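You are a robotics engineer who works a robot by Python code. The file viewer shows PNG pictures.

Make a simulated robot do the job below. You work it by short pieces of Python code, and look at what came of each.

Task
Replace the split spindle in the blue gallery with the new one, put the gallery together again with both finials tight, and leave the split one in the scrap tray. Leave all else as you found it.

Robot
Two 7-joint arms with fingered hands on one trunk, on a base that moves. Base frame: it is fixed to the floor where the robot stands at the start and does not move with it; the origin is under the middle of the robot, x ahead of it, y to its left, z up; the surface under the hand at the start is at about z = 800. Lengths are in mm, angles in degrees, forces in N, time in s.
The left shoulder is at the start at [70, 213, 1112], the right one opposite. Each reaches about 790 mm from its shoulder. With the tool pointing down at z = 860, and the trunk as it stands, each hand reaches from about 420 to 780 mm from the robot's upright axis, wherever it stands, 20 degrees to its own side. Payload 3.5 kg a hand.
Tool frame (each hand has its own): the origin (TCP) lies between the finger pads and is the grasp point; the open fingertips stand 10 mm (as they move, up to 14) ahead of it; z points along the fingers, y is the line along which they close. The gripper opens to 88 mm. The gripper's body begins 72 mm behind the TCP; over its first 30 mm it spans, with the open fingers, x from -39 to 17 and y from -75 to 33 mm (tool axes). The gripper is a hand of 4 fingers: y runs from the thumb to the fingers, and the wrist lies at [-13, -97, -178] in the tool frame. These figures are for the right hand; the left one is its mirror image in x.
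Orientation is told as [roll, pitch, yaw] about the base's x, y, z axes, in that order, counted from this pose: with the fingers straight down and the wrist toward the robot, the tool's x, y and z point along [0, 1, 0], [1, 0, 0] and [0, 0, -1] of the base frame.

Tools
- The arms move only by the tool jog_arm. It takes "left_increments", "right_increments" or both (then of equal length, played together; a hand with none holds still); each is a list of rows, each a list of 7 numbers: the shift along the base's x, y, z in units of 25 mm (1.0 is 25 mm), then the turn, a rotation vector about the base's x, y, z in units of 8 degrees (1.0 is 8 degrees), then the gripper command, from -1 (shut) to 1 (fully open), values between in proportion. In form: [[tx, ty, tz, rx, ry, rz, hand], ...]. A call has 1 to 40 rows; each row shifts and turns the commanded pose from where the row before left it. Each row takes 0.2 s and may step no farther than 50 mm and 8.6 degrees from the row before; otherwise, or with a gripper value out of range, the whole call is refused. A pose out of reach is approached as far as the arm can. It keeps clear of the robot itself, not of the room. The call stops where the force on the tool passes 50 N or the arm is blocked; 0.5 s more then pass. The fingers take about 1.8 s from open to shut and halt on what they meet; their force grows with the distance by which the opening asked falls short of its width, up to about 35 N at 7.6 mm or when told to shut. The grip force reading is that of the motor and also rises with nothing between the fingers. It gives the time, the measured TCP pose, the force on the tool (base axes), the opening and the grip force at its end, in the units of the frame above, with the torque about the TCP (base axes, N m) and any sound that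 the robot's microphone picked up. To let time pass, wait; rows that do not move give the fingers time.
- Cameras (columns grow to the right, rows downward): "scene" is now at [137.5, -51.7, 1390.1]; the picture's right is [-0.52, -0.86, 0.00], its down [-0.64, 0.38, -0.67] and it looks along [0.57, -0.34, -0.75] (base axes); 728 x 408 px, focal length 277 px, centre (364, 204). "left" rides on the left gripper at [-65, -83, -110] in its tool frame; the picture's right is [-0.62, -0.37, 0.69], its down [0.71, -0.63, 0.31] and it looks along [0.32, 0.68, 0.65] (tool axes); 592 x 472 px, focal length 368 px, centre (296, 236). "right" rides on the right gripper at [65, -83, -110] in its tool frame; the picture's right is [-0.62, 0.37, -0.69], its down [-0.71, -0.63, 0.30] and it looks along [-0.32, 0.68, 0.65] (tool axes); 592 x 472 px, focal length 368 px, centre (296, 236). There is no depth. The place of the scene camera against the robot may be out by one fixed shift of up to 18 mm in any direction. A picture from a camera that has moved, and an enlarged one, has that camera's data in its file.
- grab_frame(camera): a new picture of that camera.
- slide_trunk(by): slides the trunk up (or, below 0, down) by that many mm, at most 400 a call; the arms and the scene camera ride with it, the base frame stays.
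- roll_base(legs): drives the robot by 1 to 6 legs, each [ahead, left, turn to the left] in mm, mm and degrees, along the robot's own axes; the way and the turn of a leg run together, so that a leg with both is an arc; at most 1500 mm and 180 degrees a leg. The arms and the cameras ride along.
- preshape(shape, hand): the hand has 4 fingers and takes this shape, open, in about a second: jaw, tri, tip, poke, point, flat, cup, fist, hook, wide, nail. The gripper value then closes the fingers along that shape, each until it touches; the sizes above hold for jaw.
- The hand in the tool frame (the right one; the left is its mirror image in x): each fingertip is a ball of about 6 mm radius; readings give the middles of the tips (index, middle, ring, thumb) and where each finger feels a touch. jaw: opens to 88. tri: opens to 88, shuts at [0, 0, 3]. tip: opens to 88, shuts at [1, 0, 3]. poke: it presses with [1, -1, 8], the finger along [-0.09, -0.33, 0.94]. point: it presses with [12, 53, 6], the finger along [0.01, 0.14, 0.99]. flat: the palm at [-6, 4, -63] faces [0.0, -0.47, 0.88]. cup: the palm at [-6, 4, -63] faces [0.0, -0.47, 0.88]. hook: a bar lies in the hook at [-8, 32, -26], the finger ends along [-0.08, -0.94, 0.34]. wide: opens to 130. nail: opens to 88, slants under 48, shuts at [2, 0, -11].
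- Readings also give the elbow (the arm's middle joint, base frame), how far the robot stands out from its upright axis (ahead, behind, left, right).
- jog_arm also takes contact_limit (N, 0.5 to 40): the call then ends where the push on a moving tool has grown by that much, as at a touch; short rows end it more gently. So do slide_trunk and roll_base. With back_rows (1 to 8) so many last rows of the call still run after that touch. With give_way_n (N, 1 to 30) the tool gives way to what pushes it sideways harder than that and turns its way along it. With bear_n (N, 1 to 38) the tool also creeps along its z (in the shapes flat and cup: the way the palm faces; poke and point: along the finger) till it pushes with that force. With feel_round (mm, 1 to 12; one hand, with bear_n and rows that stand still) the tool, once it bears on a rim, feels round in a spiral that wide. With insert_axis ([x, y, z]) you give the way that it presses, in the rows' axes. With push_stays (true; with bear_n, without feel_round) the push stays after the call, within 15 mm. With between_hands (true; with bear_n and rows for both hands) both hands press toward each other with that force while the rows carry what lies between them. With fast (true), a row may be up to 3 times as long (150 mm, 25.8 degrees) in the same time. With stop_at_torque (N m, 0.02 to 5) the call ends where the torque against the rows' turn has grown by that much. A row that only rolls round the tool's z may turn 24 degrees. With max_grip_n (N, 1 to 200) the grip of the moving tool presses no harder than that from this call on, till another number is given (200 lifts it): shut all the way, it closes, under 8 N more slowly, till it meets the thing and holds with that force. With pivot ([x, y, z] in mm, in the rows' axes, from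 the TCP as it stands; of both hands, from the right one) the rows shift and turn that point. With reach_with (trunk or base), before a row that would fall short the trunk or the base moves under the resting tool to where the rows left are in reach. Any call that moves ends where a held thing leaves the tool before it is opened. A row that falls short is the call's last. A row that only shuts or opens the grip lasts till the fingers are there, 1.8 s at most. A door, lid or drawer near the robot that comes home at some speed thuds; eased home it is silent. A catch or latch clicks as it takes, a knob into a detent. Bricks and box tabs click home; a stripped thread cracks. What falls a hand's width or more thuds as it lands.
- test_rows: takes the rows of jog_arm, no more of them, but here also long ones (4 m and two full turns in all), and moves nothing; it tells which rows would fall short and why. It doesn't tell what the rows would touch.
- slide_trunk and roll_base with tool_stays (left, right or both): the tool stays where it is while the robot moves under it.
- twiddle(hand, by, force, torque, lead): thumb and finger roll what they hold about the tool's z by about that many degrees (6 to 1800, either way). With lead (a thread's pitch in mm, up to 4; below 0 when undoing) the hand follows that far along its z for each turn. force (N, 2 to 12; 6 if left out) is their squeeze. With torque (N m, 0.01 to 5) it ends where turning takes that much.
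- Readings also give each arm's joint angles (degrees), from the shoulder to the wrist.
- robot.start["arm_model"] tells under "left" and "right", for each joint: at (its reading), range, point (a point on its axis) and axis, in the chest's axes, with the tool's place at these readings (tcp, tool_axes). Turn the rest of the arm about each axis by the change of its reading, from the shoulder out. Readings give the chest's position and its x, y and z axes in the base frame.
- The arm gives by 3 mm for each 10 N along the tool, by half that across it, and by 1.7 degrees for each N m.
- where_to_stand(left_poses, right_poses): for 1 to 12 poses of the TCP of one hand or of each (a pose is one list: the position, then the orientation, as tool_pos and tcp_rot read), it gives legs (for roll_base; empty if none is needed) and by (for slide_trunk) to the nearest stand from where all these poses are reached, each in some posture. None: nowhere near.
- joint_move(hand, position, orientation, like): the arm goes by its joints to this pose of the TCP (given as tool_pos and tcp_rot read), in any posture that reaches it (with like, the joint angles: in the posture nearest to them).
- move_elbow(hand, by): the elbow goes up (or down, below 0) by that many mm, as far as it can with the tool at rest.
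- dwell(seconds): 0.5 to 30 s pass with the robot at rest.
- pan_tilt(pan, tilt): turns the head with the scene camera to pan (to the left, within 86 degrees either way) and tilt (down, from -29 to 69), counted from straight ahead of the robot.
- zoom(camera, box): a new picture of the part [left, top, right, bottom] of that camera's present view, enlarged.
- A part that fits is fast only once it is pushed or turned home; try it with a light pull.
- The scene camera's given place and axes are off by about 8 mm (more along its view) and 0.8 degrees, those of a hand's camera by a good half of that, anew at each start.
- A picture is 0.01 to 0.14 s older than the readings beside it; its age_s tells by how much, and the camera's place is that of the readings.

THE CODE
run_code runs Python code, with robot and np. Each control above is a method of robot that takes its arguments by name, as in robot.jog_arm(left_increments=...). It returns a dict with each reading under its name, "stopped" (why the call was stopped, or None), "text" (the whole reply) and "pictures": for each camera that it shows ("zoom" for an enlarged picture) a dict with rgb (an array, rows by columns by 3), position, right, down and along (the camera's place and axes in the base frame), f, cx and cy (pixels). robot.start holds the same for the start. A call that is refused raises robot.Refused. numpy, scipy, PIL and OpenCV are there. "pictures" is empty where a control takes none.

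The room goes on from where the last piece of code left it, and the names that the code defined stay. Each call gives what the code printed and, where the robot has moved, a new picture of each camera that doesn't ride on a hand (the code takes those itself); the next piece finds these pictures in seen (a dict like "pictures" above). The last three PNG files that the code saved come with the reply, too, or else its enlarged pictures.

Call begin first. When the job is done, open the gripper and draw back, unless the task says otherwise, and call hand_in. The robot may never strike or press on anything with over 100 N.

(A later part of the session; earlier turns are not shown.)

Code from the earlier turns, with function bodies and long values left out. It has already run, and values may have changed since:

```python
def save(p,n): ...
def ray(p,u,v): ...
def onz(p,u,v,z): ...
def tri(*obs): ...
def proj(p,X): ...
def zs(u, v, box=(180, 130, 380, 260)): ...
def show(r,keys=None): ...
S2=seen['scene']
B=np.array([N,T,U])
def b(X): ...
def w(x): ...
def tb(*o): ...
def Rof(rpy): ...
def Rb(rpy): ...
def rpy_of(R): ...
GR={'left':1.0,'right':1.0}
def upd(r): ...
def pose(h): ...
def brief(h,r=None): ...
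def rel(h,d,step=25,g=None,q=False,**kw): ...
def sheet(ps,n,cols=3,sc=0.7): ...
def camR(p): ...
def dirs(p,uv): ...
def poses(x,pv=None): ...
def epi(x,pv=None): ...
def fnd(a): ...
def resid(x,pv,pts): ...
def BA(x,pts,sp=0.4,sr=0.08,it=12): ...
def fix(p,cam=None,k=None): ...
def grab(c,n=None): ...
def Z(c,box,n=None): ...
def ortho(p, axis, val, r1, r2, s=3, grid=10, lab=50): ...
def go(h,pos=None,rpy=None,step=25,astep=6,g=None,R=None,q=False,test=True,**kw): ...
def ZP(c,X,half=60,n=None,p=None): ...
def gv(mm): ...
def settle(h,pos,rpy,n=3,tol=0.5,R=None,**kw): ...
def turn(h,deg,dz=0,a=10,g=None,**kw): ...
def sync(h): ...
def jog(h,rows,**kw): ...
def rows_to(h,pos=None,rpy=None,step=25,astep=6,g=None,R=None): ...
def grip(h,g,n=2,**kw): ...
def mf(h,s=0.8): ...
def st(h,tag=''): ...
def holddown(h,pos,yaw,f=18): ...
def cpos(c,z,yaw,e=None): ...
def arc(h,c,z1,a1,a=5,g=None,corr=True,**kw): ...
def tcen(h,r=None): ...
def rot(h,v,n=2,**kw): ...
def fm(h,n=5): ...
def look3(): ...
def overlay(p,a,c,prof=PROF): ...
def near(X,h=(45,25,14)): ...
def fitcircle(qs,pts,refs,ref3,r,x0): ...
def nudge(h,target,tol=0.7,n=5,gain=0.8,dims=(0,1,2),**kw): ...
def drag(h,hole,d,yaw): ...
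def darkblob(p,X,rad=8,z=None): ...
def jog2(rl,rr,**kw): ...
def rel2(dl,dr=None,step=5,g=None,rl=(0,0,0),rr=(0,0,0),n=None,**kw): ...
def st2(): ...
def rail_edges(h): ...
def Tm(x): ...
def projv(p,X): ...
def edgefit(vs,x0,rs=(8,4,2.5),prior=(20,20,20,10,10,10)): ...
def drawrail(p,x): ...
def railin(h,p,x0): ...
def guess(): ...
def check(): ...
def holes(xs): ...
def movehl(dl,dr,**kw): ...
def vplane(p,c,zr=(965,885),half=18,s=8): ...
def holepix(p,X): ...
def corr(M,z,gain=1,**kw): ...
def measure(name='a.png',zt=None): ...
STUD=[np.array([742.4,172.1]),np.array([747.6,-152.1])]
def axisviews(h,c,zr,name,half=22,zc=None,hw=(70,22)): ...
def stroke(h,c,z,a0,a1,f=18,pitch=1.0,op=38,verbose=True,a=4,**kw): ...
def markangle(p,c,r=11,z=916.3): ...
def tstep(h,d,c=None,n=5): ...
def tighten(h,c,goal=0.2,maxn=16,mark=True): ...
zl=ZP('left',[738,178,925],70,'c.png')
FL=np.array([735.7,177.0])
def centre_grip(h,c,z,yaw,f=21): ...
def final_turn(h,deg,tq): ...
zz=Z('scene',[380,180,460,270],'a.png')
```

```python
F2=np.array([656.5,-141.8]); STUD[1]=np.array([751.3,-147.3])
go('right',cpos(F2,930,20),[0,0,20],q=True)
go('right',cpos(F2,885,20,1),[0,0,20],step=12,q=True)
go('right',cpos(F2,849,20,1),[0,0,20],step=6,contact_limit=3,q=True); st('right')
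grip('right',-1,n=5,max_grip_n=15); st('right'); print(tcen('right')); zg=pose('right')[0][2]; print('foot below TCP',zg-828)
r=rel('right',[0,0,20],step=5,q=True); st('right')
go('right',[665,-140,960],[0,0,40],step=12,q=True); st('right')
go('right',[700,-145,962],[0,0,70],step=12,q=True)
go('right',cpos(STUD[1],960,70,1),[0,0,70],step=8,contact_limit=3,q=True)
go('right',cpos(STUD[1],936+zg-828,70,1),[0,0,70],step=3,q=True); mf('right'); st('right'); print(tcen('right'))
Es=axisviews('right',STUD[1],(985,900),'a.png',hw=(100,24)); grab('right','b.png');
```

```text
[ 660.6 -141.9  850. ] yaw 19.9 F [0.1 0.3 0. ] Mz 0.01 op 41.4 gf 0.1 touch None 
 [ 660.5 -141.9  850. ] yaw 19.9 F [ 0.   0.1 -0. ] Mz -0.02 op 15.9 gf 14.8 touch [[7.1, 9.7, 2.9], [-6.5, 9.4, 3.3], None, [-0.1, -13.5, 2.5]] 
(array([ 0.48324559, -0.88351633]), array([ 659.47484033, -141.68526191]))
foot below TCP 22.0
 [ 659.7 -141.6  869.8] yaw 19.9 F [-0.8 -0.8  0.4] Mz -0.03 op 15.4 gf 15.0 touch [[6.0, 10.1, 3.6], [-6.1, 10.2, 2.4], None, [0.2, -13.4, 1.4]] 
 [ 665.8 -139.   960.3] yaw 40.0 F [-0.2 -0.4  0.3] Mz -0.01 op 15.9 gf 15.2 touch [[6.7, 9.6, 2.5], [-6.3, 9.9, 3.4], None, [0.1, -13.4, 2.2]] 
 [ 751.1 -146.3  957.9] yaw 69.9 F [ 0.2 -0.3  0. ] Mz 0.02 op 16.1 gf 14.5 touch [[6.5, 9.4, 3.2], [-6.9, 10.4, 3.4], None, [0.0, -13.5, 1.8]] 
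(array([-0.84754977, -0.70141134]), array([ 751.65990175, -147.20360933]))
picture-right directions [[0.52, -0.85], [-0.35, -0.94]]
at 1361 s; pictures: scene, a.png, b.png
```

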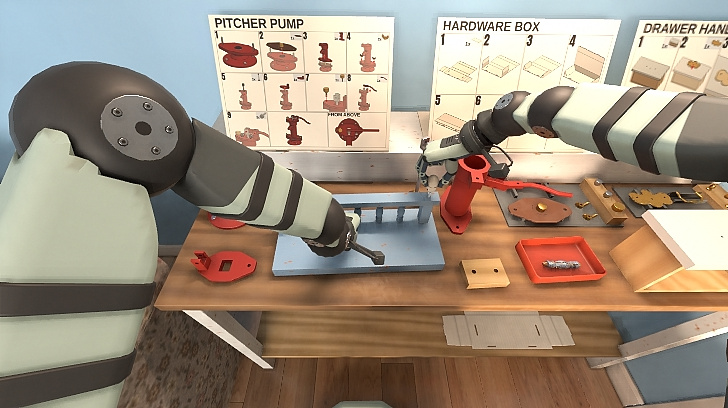

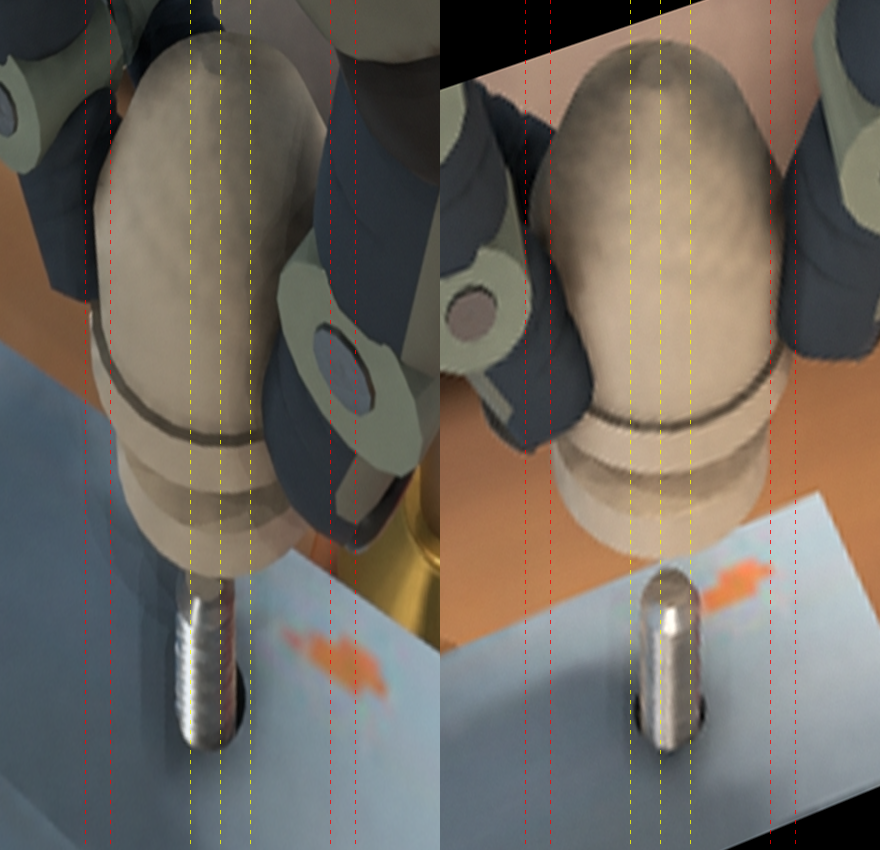

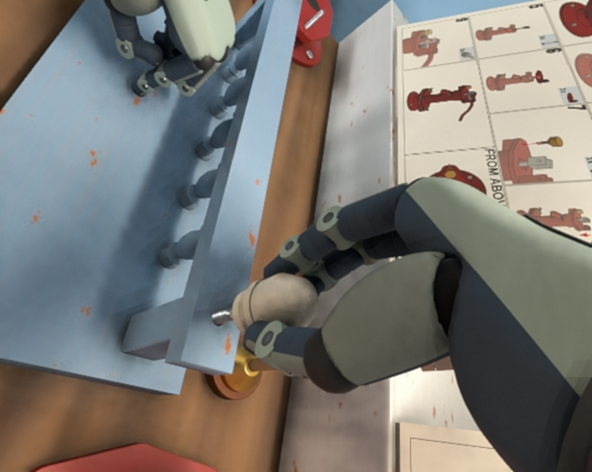

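```python
r=rel('right',[-3.4,0.2,-5],step=1.5,contact_limit=2.5,q=True); mf('right'); st('right')
Es=axisviews('right',np.array([749.,-147.3]),(980,900),'a.png',hw=(100,24))
```

```text
[ 747.6 -143.8  952.9] yaw 69.9 F [ 0.   0.1 -0.2] Mz -0.01 op 16.1 gf 15.3 touch [[7.0, 8.8, 3.0], [-6.3, 10.3, 2.2], None, [0.1, -12.9, 2.2]] 
picture-right directions [[0.51, -0.86], [-0.35, -0.94]]
at 1363 s; pictures: scene, a.png
```

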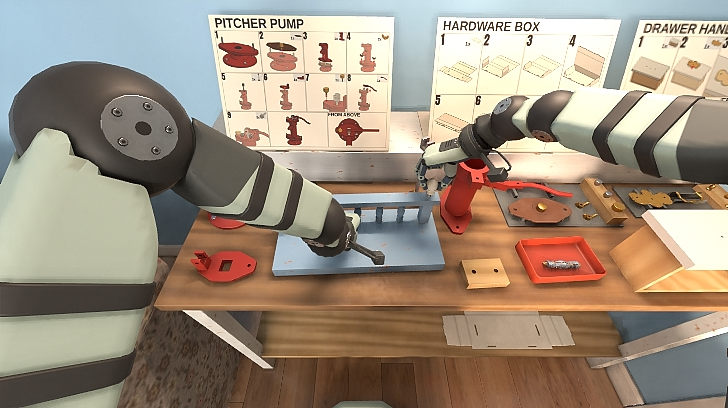

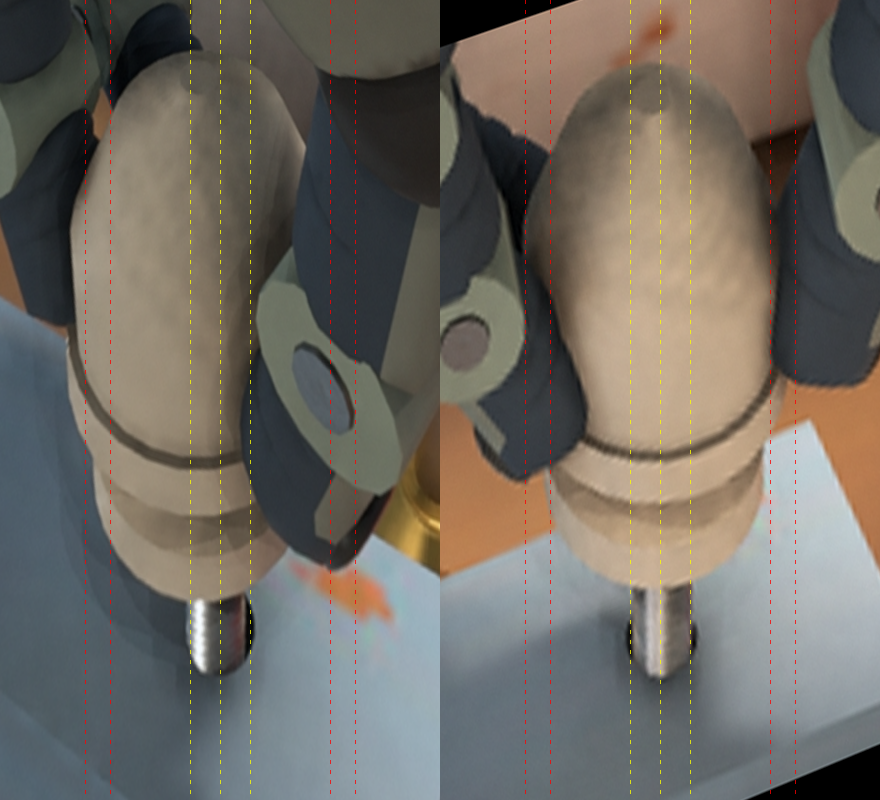

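```python
r=rel('right',[0.8,-1.0,-2],step=1,contact_limit=2.5,q=True); st('right')
r=rel('right',[0,0,-15],step=1,contact_limit=2.5,q=True); mf('right'); st('right'); print(tcen('right'))
Es=axisviews('right',np.array([749.,-147.3]),(975,895),'a.png',hw=(100,24))
```

```text
[ 747.7 -147.8  952.1] yaw 69.9 F [-0.3  0.3  0.2] Mz 0.05 op 15.9 gf 15.4 touch [[7.5, 10.3, 3.1], [-7.3, 10.3, 2.3], None, [0.5, -13.5, 1.1]] 
right pos [ 749.7 -146.5  947.4] rpy [-0.2  0.  69.9] F [ 1.2 -0.2  0. ] M [-0.    0.02  0.04] open 15.2 gf 14.9 stop stopped in row 7 (right hand): the force on the tool changed by as much as was asked; the commanded pose now lies on the row's line, as far along as the tool got
   > left_still pressing with: 18
   > left_touch: [[-3.5, 6.0, 8.7], -, -, -]
   > right_touch: [[6.9, 10.6, 3.3], [-4.9, 9.7, 2.7], -, [-1.1, -14.3, 1.8]]
   > stopped in row 7 (right hand): the force on the tool changed by as much as was asked; the commanded pose now lies on the row's line, as far along as the tool got
 [ 749.7 -146.5  947.1] yaw 69.9 F [-0.4 -0.2 -0. ] Mz 0.02 op 15.8 gf 14.9 touch [[7.3, 10.8, 2.6], [-5.3, 9.8, 3.7], None, [-0.1, -12.9, 2.0]] 
(array([ 1.67675996, -0.39761534]), array([ 748.02589006, -146.34906057]))
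picture-right directions [[0.53, -0.85], [-0.35, -0.94]]
at 1367 s; pictures: scene, a.png
```

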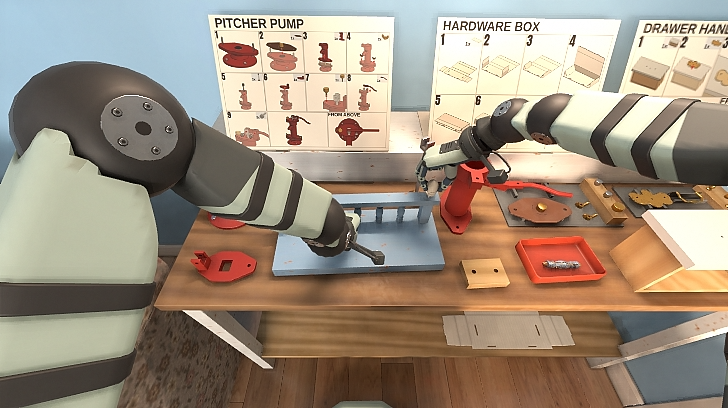

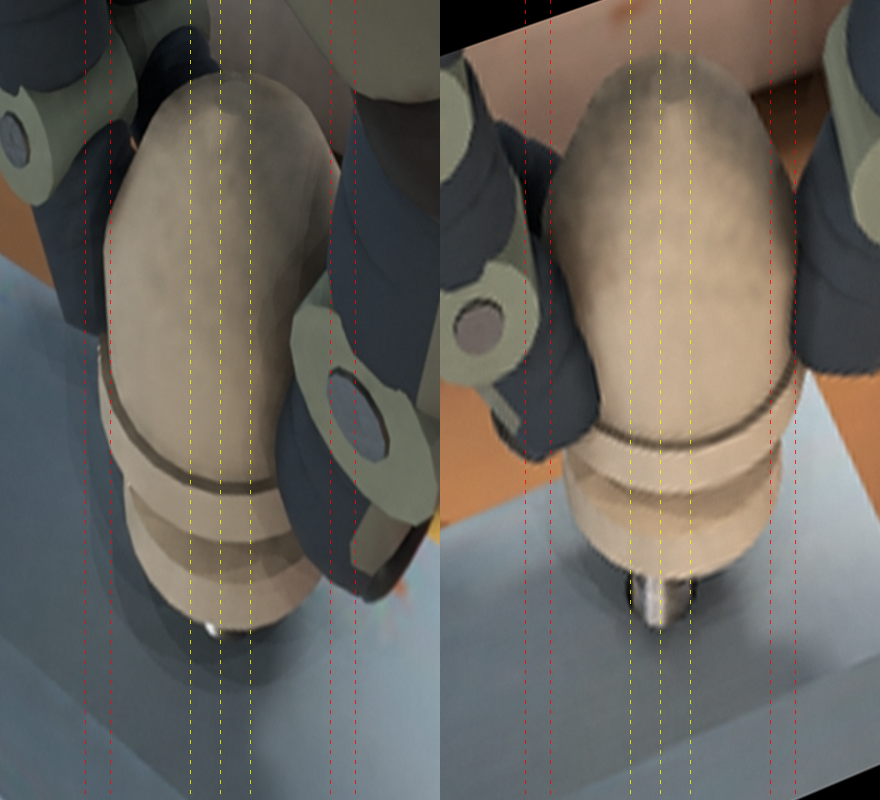

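```python
r=rel('right',[-0.2,1.1,0],step=0.6,q=True); st('right')
r=rel('right',[0,0,-10],step=1,contact_limit=2.5,q=True); mf('right'); st('right'); print(tcen('right'))
Es=axisviews('right',np.array([749.,-147.3]),(975,895),'a.png',hw=(100,24))
```

```text
[ 748.7 -144.5  946.4] yaw 69.9 F [-0.4 -0.2 -0.6] Mz -0.02 op 15.8 gf 15.1 touch [[6.5, 9.7, 2.0], [-4.2, 10.6, 2.5], None, [-0.8, -12.6, 1.8]] 
right pos [ 748.5 -144.6  945.9] rpy [-0.3  0.  69.9] F [ 0.3 -0.4  1.3] M [-0.03  0.03 -0.04] open 15.8 gf 15.0 stop stopped in row 3 (right hand): the force on the tool changed by as much as was asked; the commanded pose now lies on the row's line, as far along as the tool got
   > left_still pressing with: 18
   > left_touch: [[-4.3, 6.2, 9.5], -, -, -]
   > right_touch: [[7.5, 11.2, 2.5], [-4.9, 10.6, 2.6], -, [0.2, -13.7, 2.7]]
   > stopped in row 3 (right hand): the force on the tool changed by as much as was asked; the commanded pose now lies on the row's line, as far along as the tool got
 [ 748.5 -144.6  945.9] yaw 69.9 F [ 0.5 -0.8  0.8] Mz -0.01 op 15.8 gf 14.5 touch [[7.2, 10.4, 3.5], [-4.5, 10.6, 3.1], None, [-0.3, -12.6, 2.4]] 
(array([ 1.12911983, -0.31277777]), array([ 747.32313019, -144.48001727]))
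picture-right directions [[0.52, -0.85], [-0.35, -0.94]]
at 1369 s; pictures: scene, a.png
```

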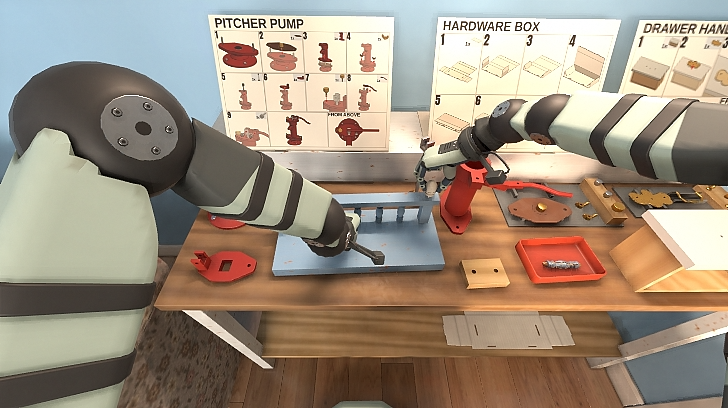

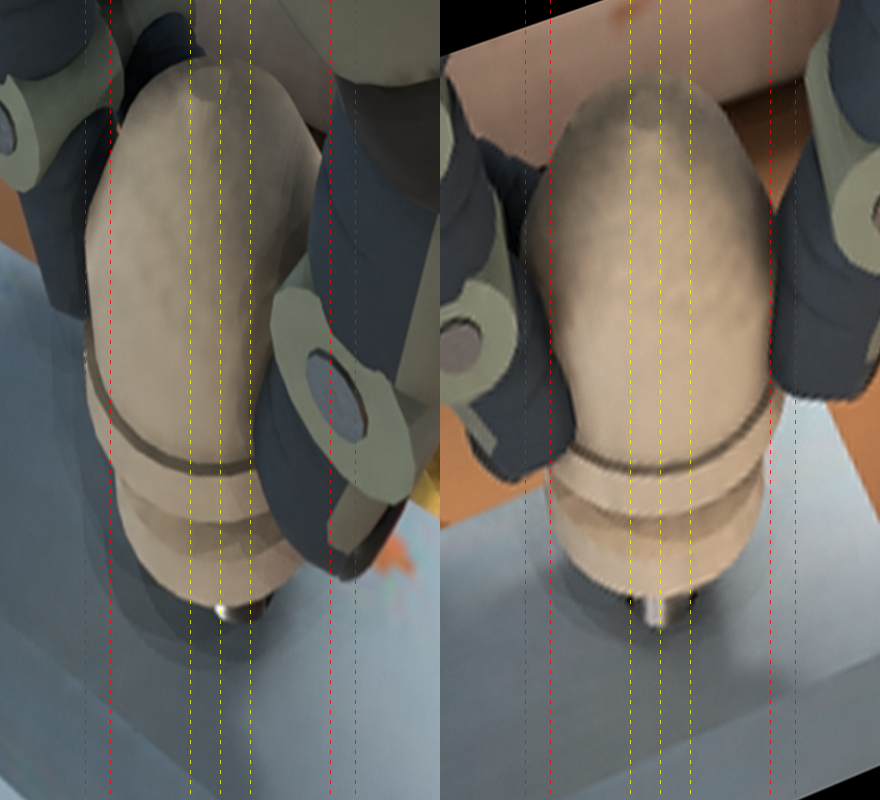

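```python
r=rel('right',[0.3,-0.7,0],step=0.6,q=True); st('right')
r=grip('right',-1,n=12,bear_n=3); st('right'); print(tcen('right'))
Es=axisviews('right',np.array([749.,-147.3]),(975,895),'a.png',hw=(100,24))
```

```text
[ 749.  -146.   946.1] yaw 69.9 F [ 0.4  0.2 -0.2] Mz 0.01 op 15.8 gf 14.8 touch [[7.2, 10.1, 3.6], [-5.6, 10.3, 2.9], None, [1.2, -12.7, 1.7]] 
 [ 748.6 -145.5  939. ] yaw 69.9 F [-0.3 -0.5  1.2] Mz -0.01 op 16.1 gf 14.7 touch [[5.7, 9.8, 2.3], [-5.4, 10.3, 2.7], None, [0.3, -13.8, 2.4]] 
(array([-0.2511294 , -1.11456963]), array([ 748.43927505, -146.60385203]))
picture-right directions [[0.53, -0.85], [-0.35, -0.94]]
at 1373 s; pictures: scene, a.png
```

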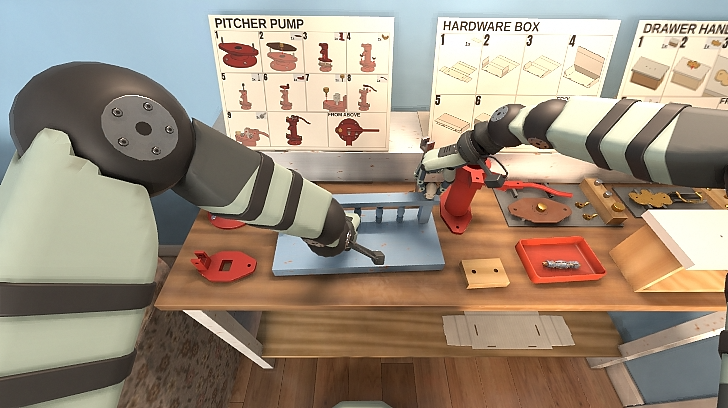

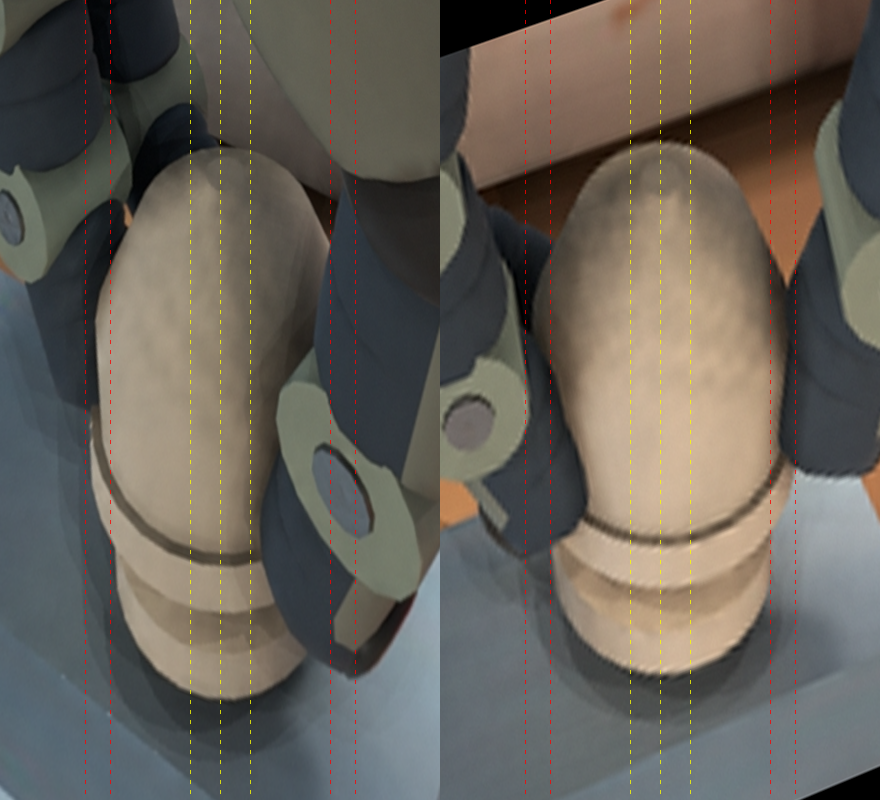

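```python
FR=np.array([748.6,-146.8])
grip('right',-1,n=2,max_grip_n=18)
r=arc('right',FR,pose('right')[0][2],-10,a=4,corr=True,bear_n=3,stop_at_torque=0.12); st('right'); print(tcen('right'))
zR=938.3;tR=80
for k in range(2):
    ok,r=stroke('right',FR,zR,75,-15,bear_n=3,stop_at_torque=0.12); zR-=0.25;tR+=90
    if not ok: break
sync('right'); z0_=pose('right')[0][2]
for k in range(6):
    rel('right',[0,0,1.2],q=True); f=mf('right',0.5); print(round(pose('right')[0][2]-z0_,1),f)
    if f[2]<-2.5: break
ZP('scene',[*FR,935],45,'a.png'); grab('right','b.png');
```

```text
[ 749.5 -146.2  937. ] yaw -9.8 F [-2.7  1.1  1.5] Mz 0.01 op 14.5 gf 17.8 touch [[6.0, 9.8, 2.7], [-6.2, 10.6, 3.2], None, [-0.5, -13.2, 1.6]] 
(array([-0.74212836, -0.6025422 ]), array([ 748.82108204, -146.78510579]))
[ 749.7 -148.5  936.5] yaw -15 F [-4.3  0.2  2.4] Mz 0.04 op 15.3 [([1.7, -0.6], [749.2, -147.6]), ([1.4, -1.0], [749.1, -146.9])]  []
[ 749.9 -147.8  931.5] yaw -15 F [-2.1 -1.9  2.5] Mz 0.02 op 15.2 [([1.9, -1.5], [749.9, -146.4]), ([1.3, -1.5], [748.8, -146.2])]  []
0.2 [-1.24 -2.28  0.67]
1.2 [-2.08 -3.35  0.09]
1.2 [-1.84 -2.58  0.12]
1.4 [-1.03 -2.56 -2.72]
at 1406 s; pictures: scene, a.png, b.png
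```

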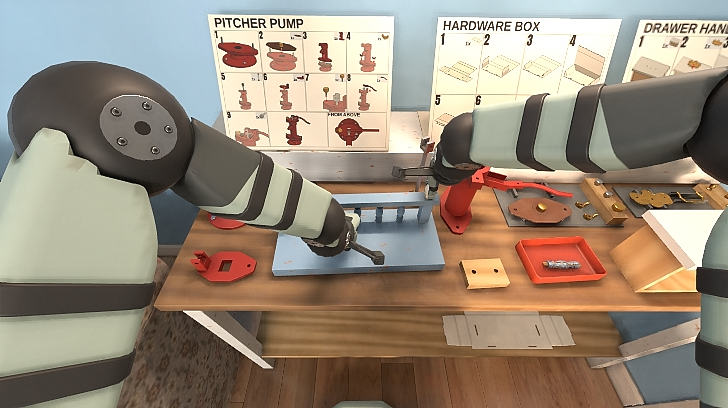

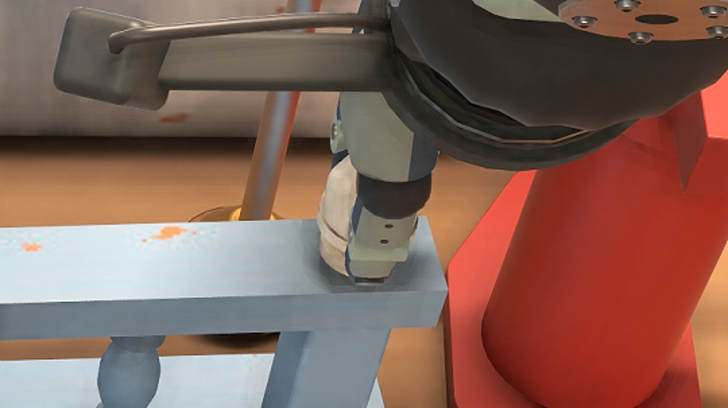

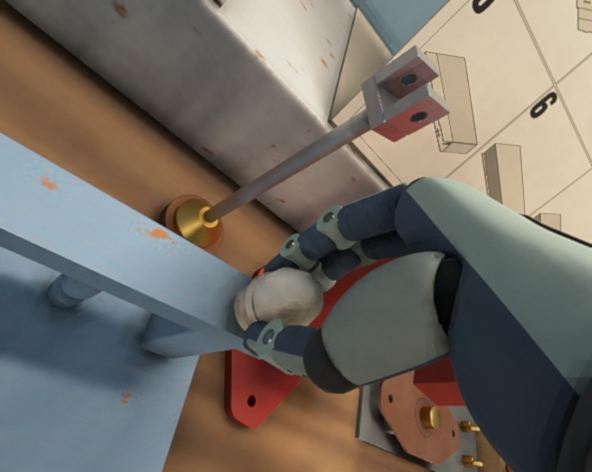

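```python
for k in range(12):
    ok,r=stroke('right',FR,zR,75,-15,stop_at_torque=0.12); zR-=0.25;tR+=75-rpy_of(B@pose('right')[1])[2]
    if not ok: break
print(tR,zR,FR)
ZP('scene',[*FR,925],25,'a.png');
```

```text
[ 751.9 -148.4  938.8] yaw -15 F [ 4.8 -2.5  0.4] Mz 0.03 op 14.3 [([-0.5, -2.9], [751.0, -146.2]), ([0.9, -2.4], [749.8, -146.9])]  []
[ 750.7 -146.6  937.1] yaw -15 F [1.6 0.2 0.7] Mz 0.01 op 14.0 [([-0.6, -2.8], [749.1, -147.6]), ([0.0, -1.5], [749.3, -146.2])]  []
[ 749.9 -145.7  937.2] yaw -15 F [-0.9 -2.1 -0.6] Mz 0.02 op 15.2 [([-0.4, -0.6], [748.6, -147.0]), ([-0.4, -0.1], [749.7, -146.0])]  []
[ 751.4 -147.5  937.7] yaw -15 F [-1.2 -2.1  0.1] Mz 0.02 op 13.7 [([0.6, -1.0], [748.8, -145.4]), ([0.4, -2.2], [749.3, -146.5])]  []
[ 750.7 -146.7  936.7] yaw -15 F [ 1.  -0.1  0.3] Mz 0.02 op 15.8 [([0.0, -2.4], [748.9, -147.5]), ([-0.9, -2.1], [748.5, -146.9])]  []
[ 749.8 -148.3  938.6] yaw -15 F [-0.4 -1.9  0.3] Mz 0.0 op 17.3 [([1.3, -1.2], [748.0, -146.2]), ([-0.2, -1.4], [748.4, -148.1])]  []
[ 750.4 -148.5  934.9] yaw -15 F [-0.4 -1.7 -0.7] Mz 0.05 op 14.5 [([1.2, -1.0], [747.9, -146.2]), ([2.1, -1.8], [749.1, -145.9])]  []
[ 750.7 -147.5  935.7] yaw -15 F [-0.6 -2.2 -1. ] Mz 0.01 op 15.1 [([0.2, -1.8], [749.1, -147.1]), ([0.2, -1.4], [749.5, -146.9])]  []
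[ 751.  -146.5  936.1] yaw -16 F [ 5.4  0.2 -0.5] Mz 0.04 op 13.4 [([0.6, -2.2], [750.2, -146.4]), ([0.3, -1.4], [749.8, -145.8])]  []
[ 751.2 -145.3  937.2] yaw -15 F [ 0.4  0.7 -0.5] Mz 0.02 op 14.9 [([-1.3, -1.4], [749.5, -147.1]), ([-2.7, -1.5], [749.0, -147.6])]  []
[ 750.2 -147.   935.8] yaw -15 F [-2.5  0.2 -0.4] Mz 0.0 op 16.7 [([0.7, -0.2], [747.9, -147.1]), ([-0.8, -0.4], [749.7, -147.7])]  []
[ 751.  -147.3  935.5] yaw -15 F [ 0.1 -1.8 -1. ] Mz 0.0 op 16.6 [([1.6, -1.1], [748.4, -146.9]), ([0.5, -1.3], [749.9, -146.5])]  []
1341.6999999999998 934.8 [ 749.11680938 -146.9048822 ]
at 1549 s; pictures: scene, a.png
```

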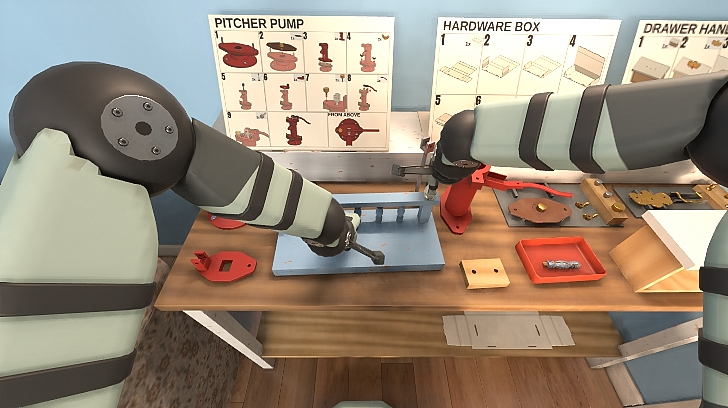

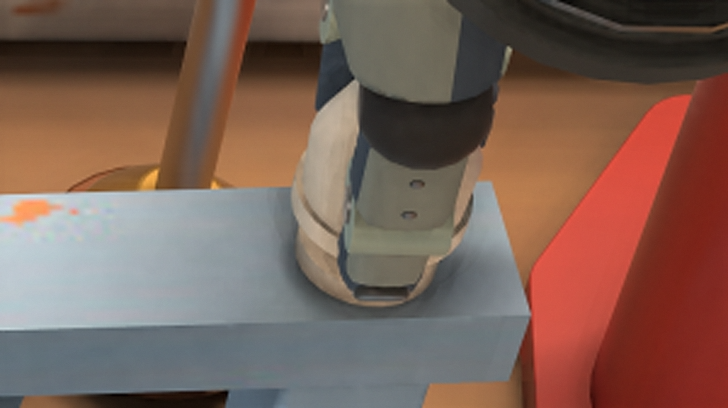

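```python
for k in range(5):
    ok,r=stroke('right',FR,max(zR,934.8),75,-15,f=21,a=2.5,stop_at_torque=0.12); zR-=0.25;tR+=75-rpy_of(B@pose('right')[1])[2]
    if not ok or r['right_moment'][2]>0.1: break
print(tR,fm('right',3)); print(r['stopped'])
grip('right',gv(40),n=2); st('right')
ZP('scene',[*FR,925],25,'a.png'); ZP('right',[*FR,925],70,'b.png');
```

```text
[ 751.5 -145.8  935.5] yaw -15 F [-0.5  4.3 -0.5] Mz 0.03 op 17.6 [([-1.7, -1.1], [749.7, -146.7]), ([-0.9, -0.9], [750.4, -146.4])]  []
[ 750.3 -147.7  934.9] yaw -3 F [-1.5 -0.5  0.3] Mz 0.07 op 16.4 [([1.1, 0.7], [749.2, -146.3]), ([1.9, -0.8], [749.5, -145.7])] stopped in row 33 (right hand): the torque grew by the amount asked; the commanded pose is []
1509.3 (array([-1.29, -1.5 , -0.12]), array([-0.025, -0.009,  0.08 ]))
stopped in row 33 (right hand): the torque grew by the amount asked; the commanded pose is now the measured one
 [ 750.4 -147.1  935.4] yaw -2.9 F [-0.5 -0.7 -0.3] Mz 0.03 op 40.6 gf 0.0 touch None
at 1584 s; pictures: scene, a.png, b.png
```

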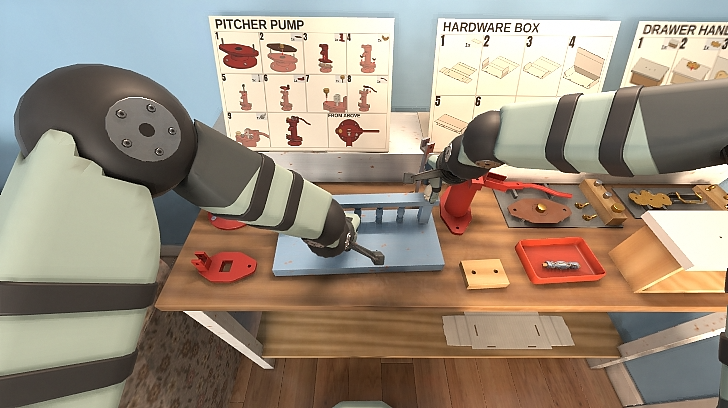

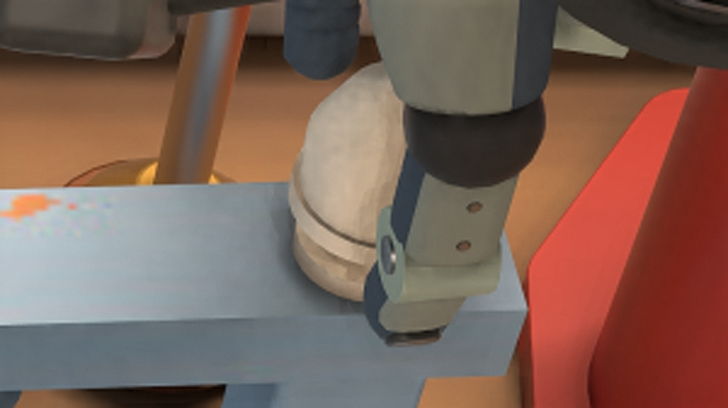

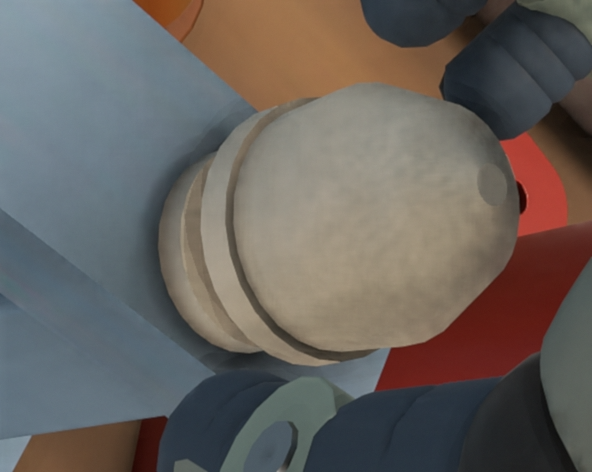

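```python
for k in range(3):
    arc('right',FR,935,60,a=8)
    centre_grip('right',FR,935,60); print(fm('right',2))
    final_turn('right',60,0.16)
    d=60-rpy_of(B@pose('right')[1])[2]; print('turned',round(d,1))
    if d<17: break
ZP('scene',[*FR,925],25,'a.png');
```

```text
nudge [ 751.2 -143.7  936.4]
  nudge [ 748.7 -146.3  933. ]
  nudge [ 749.8 -145.7  935.5]
  cen [ 0.7 -1.2]
 [ 750.2 -145.6  935.3] yaw 59.7 F [ 0.3 -1.2  0.1] Mz 0.0 op 17.4 gf 14.0 touch [[4.7, 10.1, 3.2], [-5.5, 10.2, 3.5], None, [1.4, -13.7, 1.9]] 
(array([ 0.73, -1.68, -0.19]), array([-0.013,  0.013,  0.005]))
 [ 751.8 -147.7  935.1] yaw 39.9 F [ 0.9 -1.8  0.6] Mz 0.16 op 15.0 gf 20.9 touch [[5.6, 10.5, 2.9], [-6.4, 9.0, 2.8], None, [-0.2, -13.9, 2.1]] stopped in row 15 (right hand): the torque grew by the amount asked; the commanded pose is now the measured one
[]
turned 20.3
  nudge [ 749.8 -144.7  933.7]
  nudge [ 750.7 -145.5  935.4]
  cen [ 0.2 -1.8]
 [ 751.1 -145.8  935.4] yaw 59.9 F [ 0.7  0.2 -0. ] Mz -0.02 op 14.2 gf 20.9 touch [[6.8, 8.8, 2.8], [-4.3, 9.5, 2.7], None, [0.2, -13.6, 1.8]] 
(array([ 2.  , -0.69, -0.15]), array([ 0.005,  0.001, -0.07 ]))
 [ 751.2 -144.2  934. ] yaw 47.3 F [-0.4 -1.8 -0.2] Mz 0.12 op 11.9 gf 21.1 touch [[7.2, 9.4, 3.9], [-6.4, 8.7, 4.1], None, [-1.3, -14.4, 2.8]] stopped in row 10 (right hand): the torque grew by the amount asked; the commanded pose is now the measured one
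[]
turned 13.1
at 1610 s; pictures: scene, a.png
```

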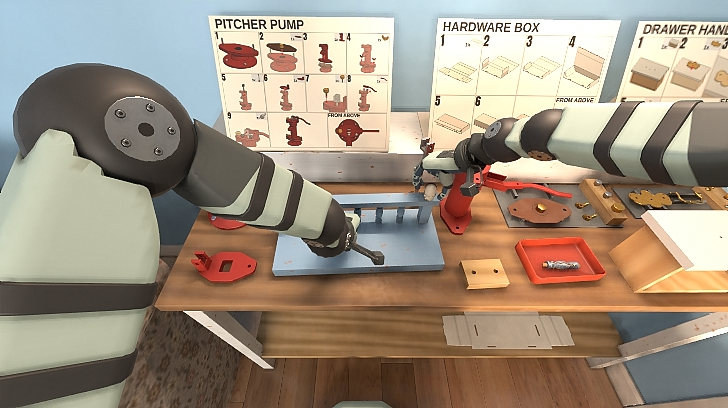

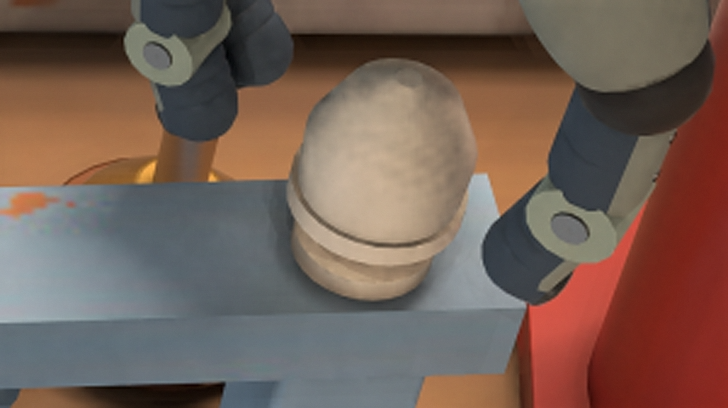

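```python
def snug(h,c,yaw,goal=0.165):
    arc(h,c,935,yaw,a=8)
    for k in range(4):
        nudge(h,cpos(c,935,yaw),tol=1.0,n=3)
        grip(h,-1,n=4,max_grip_n=10); tc=tcen(h); print('  cen',tc and tc[0].round(1))
        if tc and abs(tc[0][0])<1.3: break
        if tc: c+=0.6*(tc[1]-c)
        grip(h,gv(38),n=1)
    rot(h,[0,0,-2],n=2)
    grip(h,-1,n=3,max_grip_n=21); F_,M_=fm(h,4); print('start',F_,M_)
    r=jog(h,[[0,0,0,0,0,-1.5/8,-1]]*24,stop_at_torque=float(np.clip(goal-M_[2],0.05,0.22)),contact_limit=7); st(h)
    F_,M_=fm(h,3); print('end',F_,M_,'turned',round(yaw-rpy_of(B@pose(h)[1])[2],1),[l for l in r['text'].split('\n') if l.startswith('heard')])
    jog(h,[[0,0,0,0,0,0,gv(42)]]*2)
snug('right',FR,60)
ZP('scene',[*FR,925],25,'a.png');
```

```text
cen [ 0.9 -0.5]
start [ 1.16 -0.99  0.31] [ 0.033 -0.021 -0.048]
 [ 750.1 -145.1  937.3] yaw 42.8 F [ 0.3 -0.5  0.6] Mz 0.2 op 13.4 gf 20.7 touch [[3.7, 10.8, 3.3], [-6.9, 9.9, 3.4], None, [-1.2, -13.1, 1.4]] stopped in row 11 (right hand): the torque grew by the amount asked; the commanded pose is now the measured one
end [ 0.34 -0.61  0.6 ] [ 0.017 -0.017  0.18 ] turned 17.2 []
at 1626 s; pictures: scene, a.png
```

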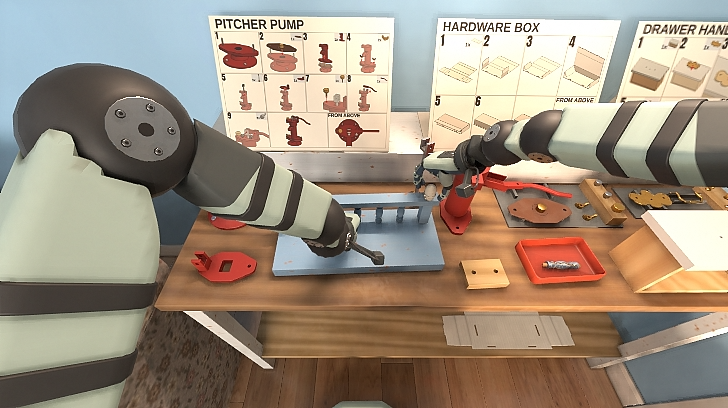

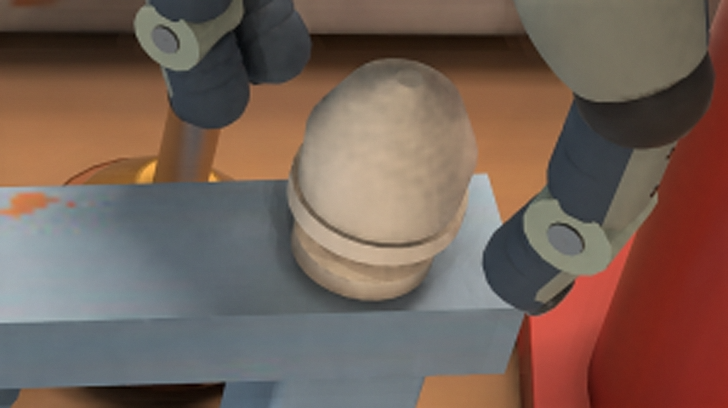

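```python
sync('right'); rel('right',[0,0,50],step=6,q=True,contact_limit=4)
go('right',[660,-150,990],[0,0,20],q=True)
sync('left'); rel('left',[0,0,30],step=6,q=True)
go('left',[650,150,960],[0,0,-10],q=True)
upd(robot.preshape(shape='tri',hand='left')); GR['left']=1; grip('left',gv(42))
go('left',[690,225,985],[0,0,-10],q=True)
go('right',[660,-40,960],[0,0,10],q=True)
upd(robot.preshape(shape='poke',hand='right')); GR['right']=1; grip('right',1,n=3)
holddown('right',[675,-10],10); upd(robot.dwell(seconds=0.6))
zz=ZP('scene',[738,177,925],25,'a.png'); zl=ZP('left',[738,178,925],70)
sheet([ortho(q,'z',952,(200,155),(760,715),s=9,grid=5,lab=10) for q in (zz,zl)]+[ortho(zz,'z',914,(200,155),(760,715),s=9,grid=5,lab=10)],'b.png',cols=3,sc=1)
```

```text
right pos [673.2 -11.4 837.8] rpy [0.3 0.1 9.9] F [0.8 0.1 0. ] M [-0.02 -0.   -0.03] open 0.1 gf 0.1 stop stopped in row 6 (right hand): the force on the tool changed by as much as was asked; the commanded pose now lies on the row's line, as far along as the tool got
   > stopped in row 6 (right hand): the force on the tool changed by as much as was asked; the commanded pose now lies on the row's line, as far along as the tool got
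hold [673.6 -12.  837. ] yaw 10.3 F [ 2.5 -0.1 15.6] Mz 0.02 op 0.1 gf 0.1 touch [[3.7, 2.3, 9.2], None, None, None]
at 1649 s; pictures: scene, a.png, b.png
```

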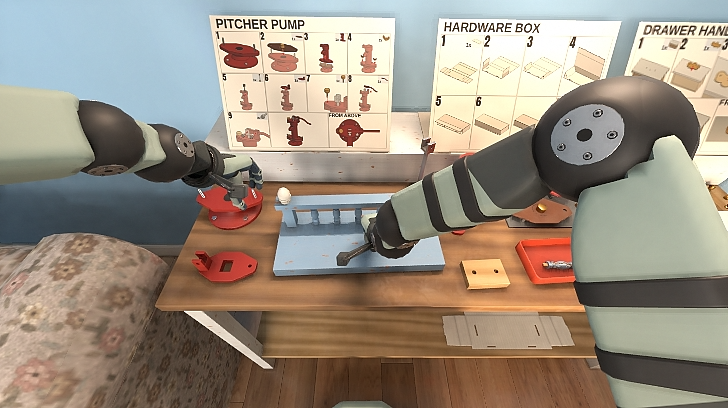

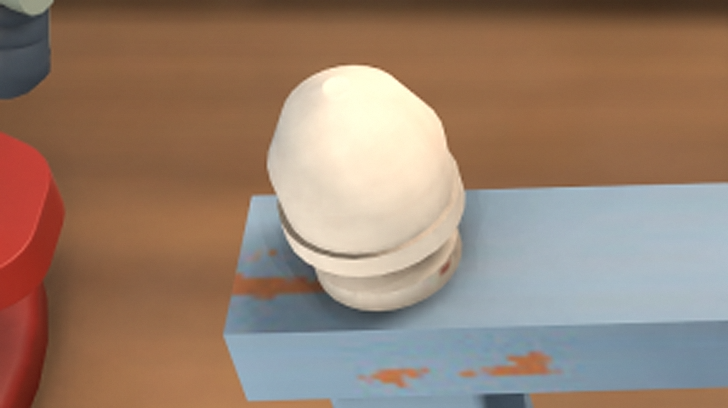

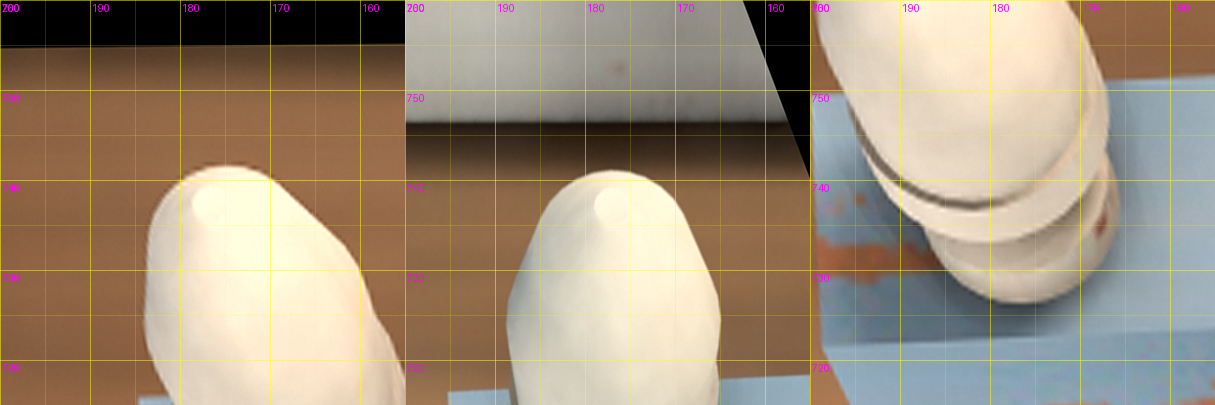

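```python
FL=np.array([737.2,176.9]); print(markangle(zz,FL))
go('left',cpos(FL,975,-12),[0,0,-12],q=True)
go('left',cpos(FL,935,-12),[0,0,-12],step=5,contact_limit=3,q=True)
snug('left',FL,-12,goal=0.16)
print(markangle(ZP('scene',[738,177,925],25,'a.png'),[737.2,176.9])); print(mf('left'))
```

```text
(np.float64(0.37), np.float64(67.0), np.float64(916.3))
  nudge [737.4 175.3 936.3]
  nudge [738.3 178.2 934.8]
  nudge [738.2 178.1 935.2]
  cen [-0.7 -0.1]
start [1.12 0.77 0.02] [-0.005 -0.011  0.015]
 [737.5 177.5 934.5] yaw -21.9 F [ 0.6  1.4 -0.4] Mz 0.16 op 15.1 gf 20.6 touch [[-5.9, 11.1, 3.2], [6.4, 10.6, 2.7], None, [-1.2, -13.2, 1.8]] stopped in row 7 (left hand): the torque grew by the amount asked; the commanded pose is now the measured one
end [ 0.43  0.85 -0.06] [ 0.019 -0.04   0.177] turned 9.9 []
(np.float64(0.37), np.float64(66.5), np.float64(916.3))
[ 0.11 -0.1  -0.21]
at 1669 s; pictures: scene, a.png
```

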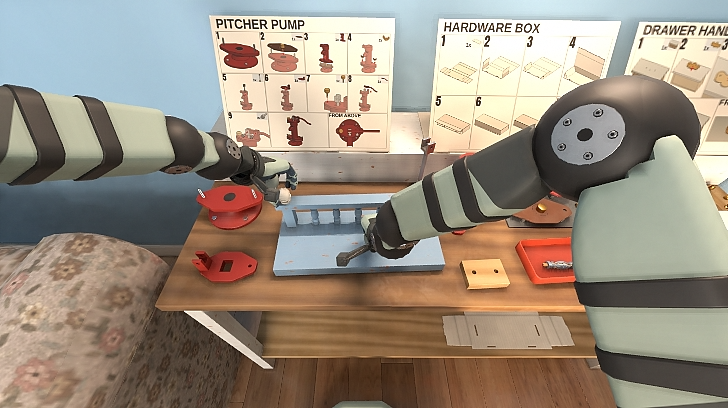

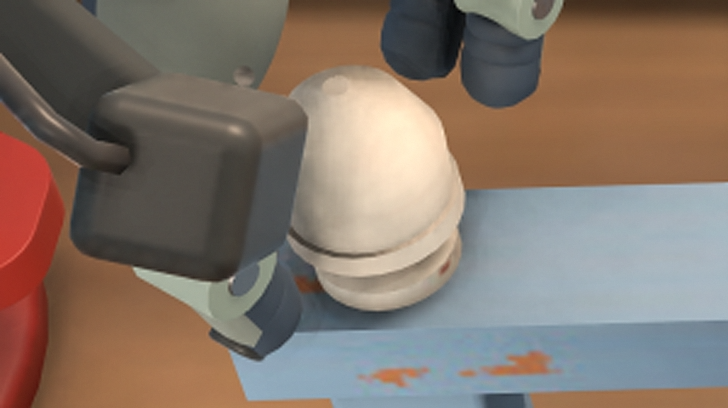

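```python
sync('left'); rel('left',[0,0,55],step=6,q=True,contact_limit=4)
sync('right'); rel('right',[0,0,30],step=6,q=True)
go('right',[640,-130,980],[0,0,10],q=True)
upd(robot.preshape(shape='tri',hand='right')); GR['right']=1; grip('right',gv(42))
go('left',[640,190,1000],[0,-12,-15],q=True)
go('left',[635,190,885],[0,-12,-15],step=15,contact_limit=4,q=True)
go('right',[635,-150,980],[0,-12,15],q=True)
go('right',[635,-150,885],[0,-12,15],step=15,contact_limit=4,q=True); upd(robot.dwell(seconds=0.6))
pl=ZP('left',[740,120,890],170); pr=ZP('right',[747,-85,890],170)
sheet([ortho(pl,'n',739,(215,0),(965,815),s=3),ortho(pr,'n',747,(30,-185),(965,815),s=3)],'a.png',cols=2,sc=1)
sheet([grab('left'),grab('right')],'b.png',cols=2,sc=1)
```

```text
at 1692 s; pictures: scene, a.png, b.png
```

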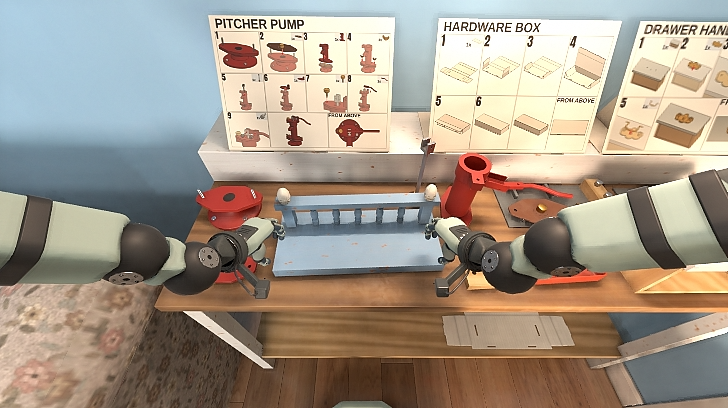

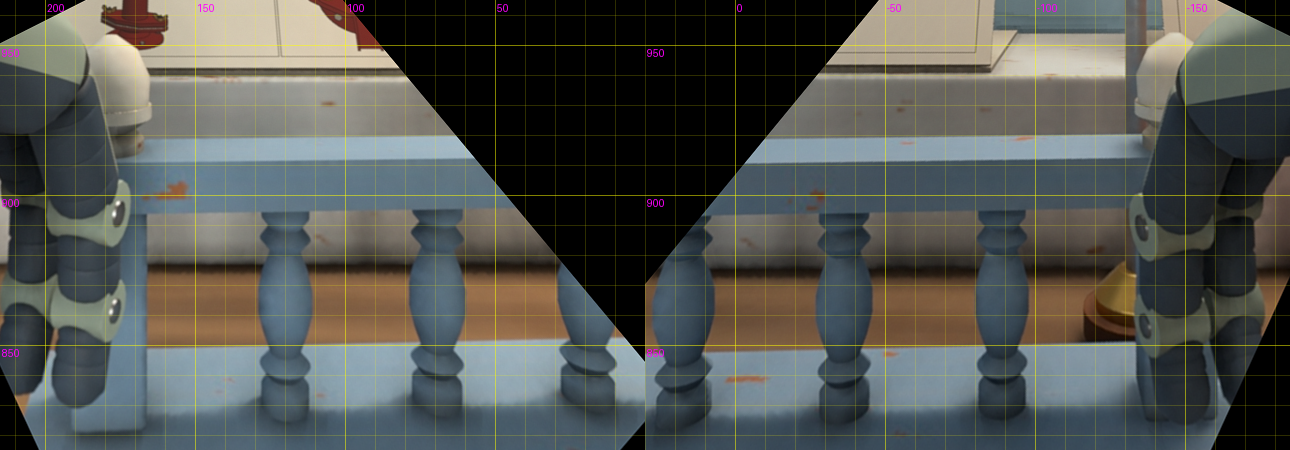

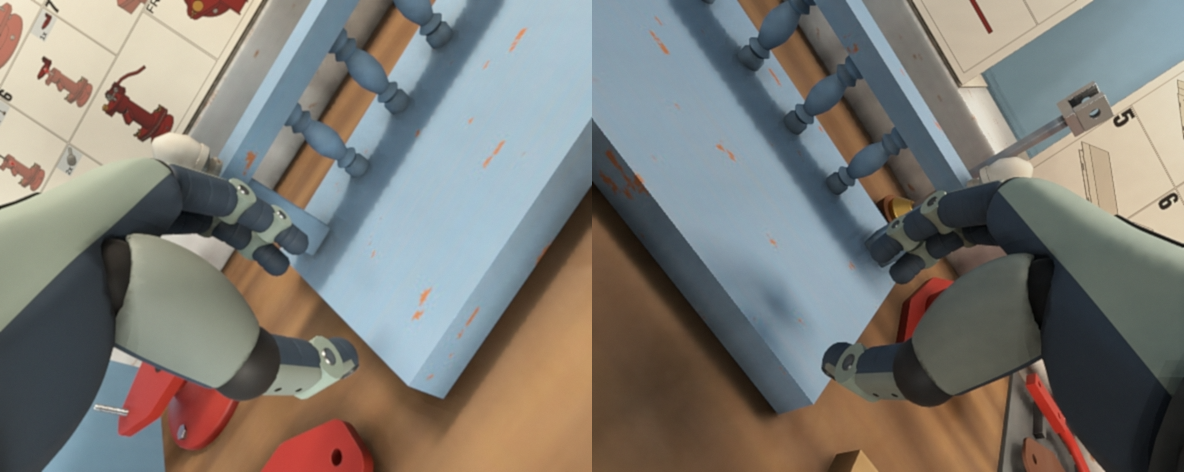

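```python
rel2([0,0,110],step=20)
go('left',[585,320,1050],[0,0,0],g=1,q=True); go('right',[590,-290,1050],[0,0,5],g=1,q=True)
upd(robot.dwell(seconds=2)); st2()
zz=Z('scene',[180,130,640,320],'a.png'); Z('scene',[262,172,452,278],'b.png')
s2=fix(S2,'scene'); now=grab('scene')
sheet([ortho(q,'z',815,(400,-620),(900,520),s=1.25,grid=0) for q in (s2,now)],'c.png',cols=1,sc=1)
```

```text
l [ 585.   320.  1049.2] [ 0.  -0.1 -0.2] F [-0.1  0.2 -0. ] op 85.3 gf 0.0 None
  r [ 588.  -287.4 1051.5] [0.  0.  5.1] F [0.1 0.  0. ] op 80.7 gf 0.0 None
  t 1700.5
at 1701 s; pictures: scene, a.png, b.png, c.png
```

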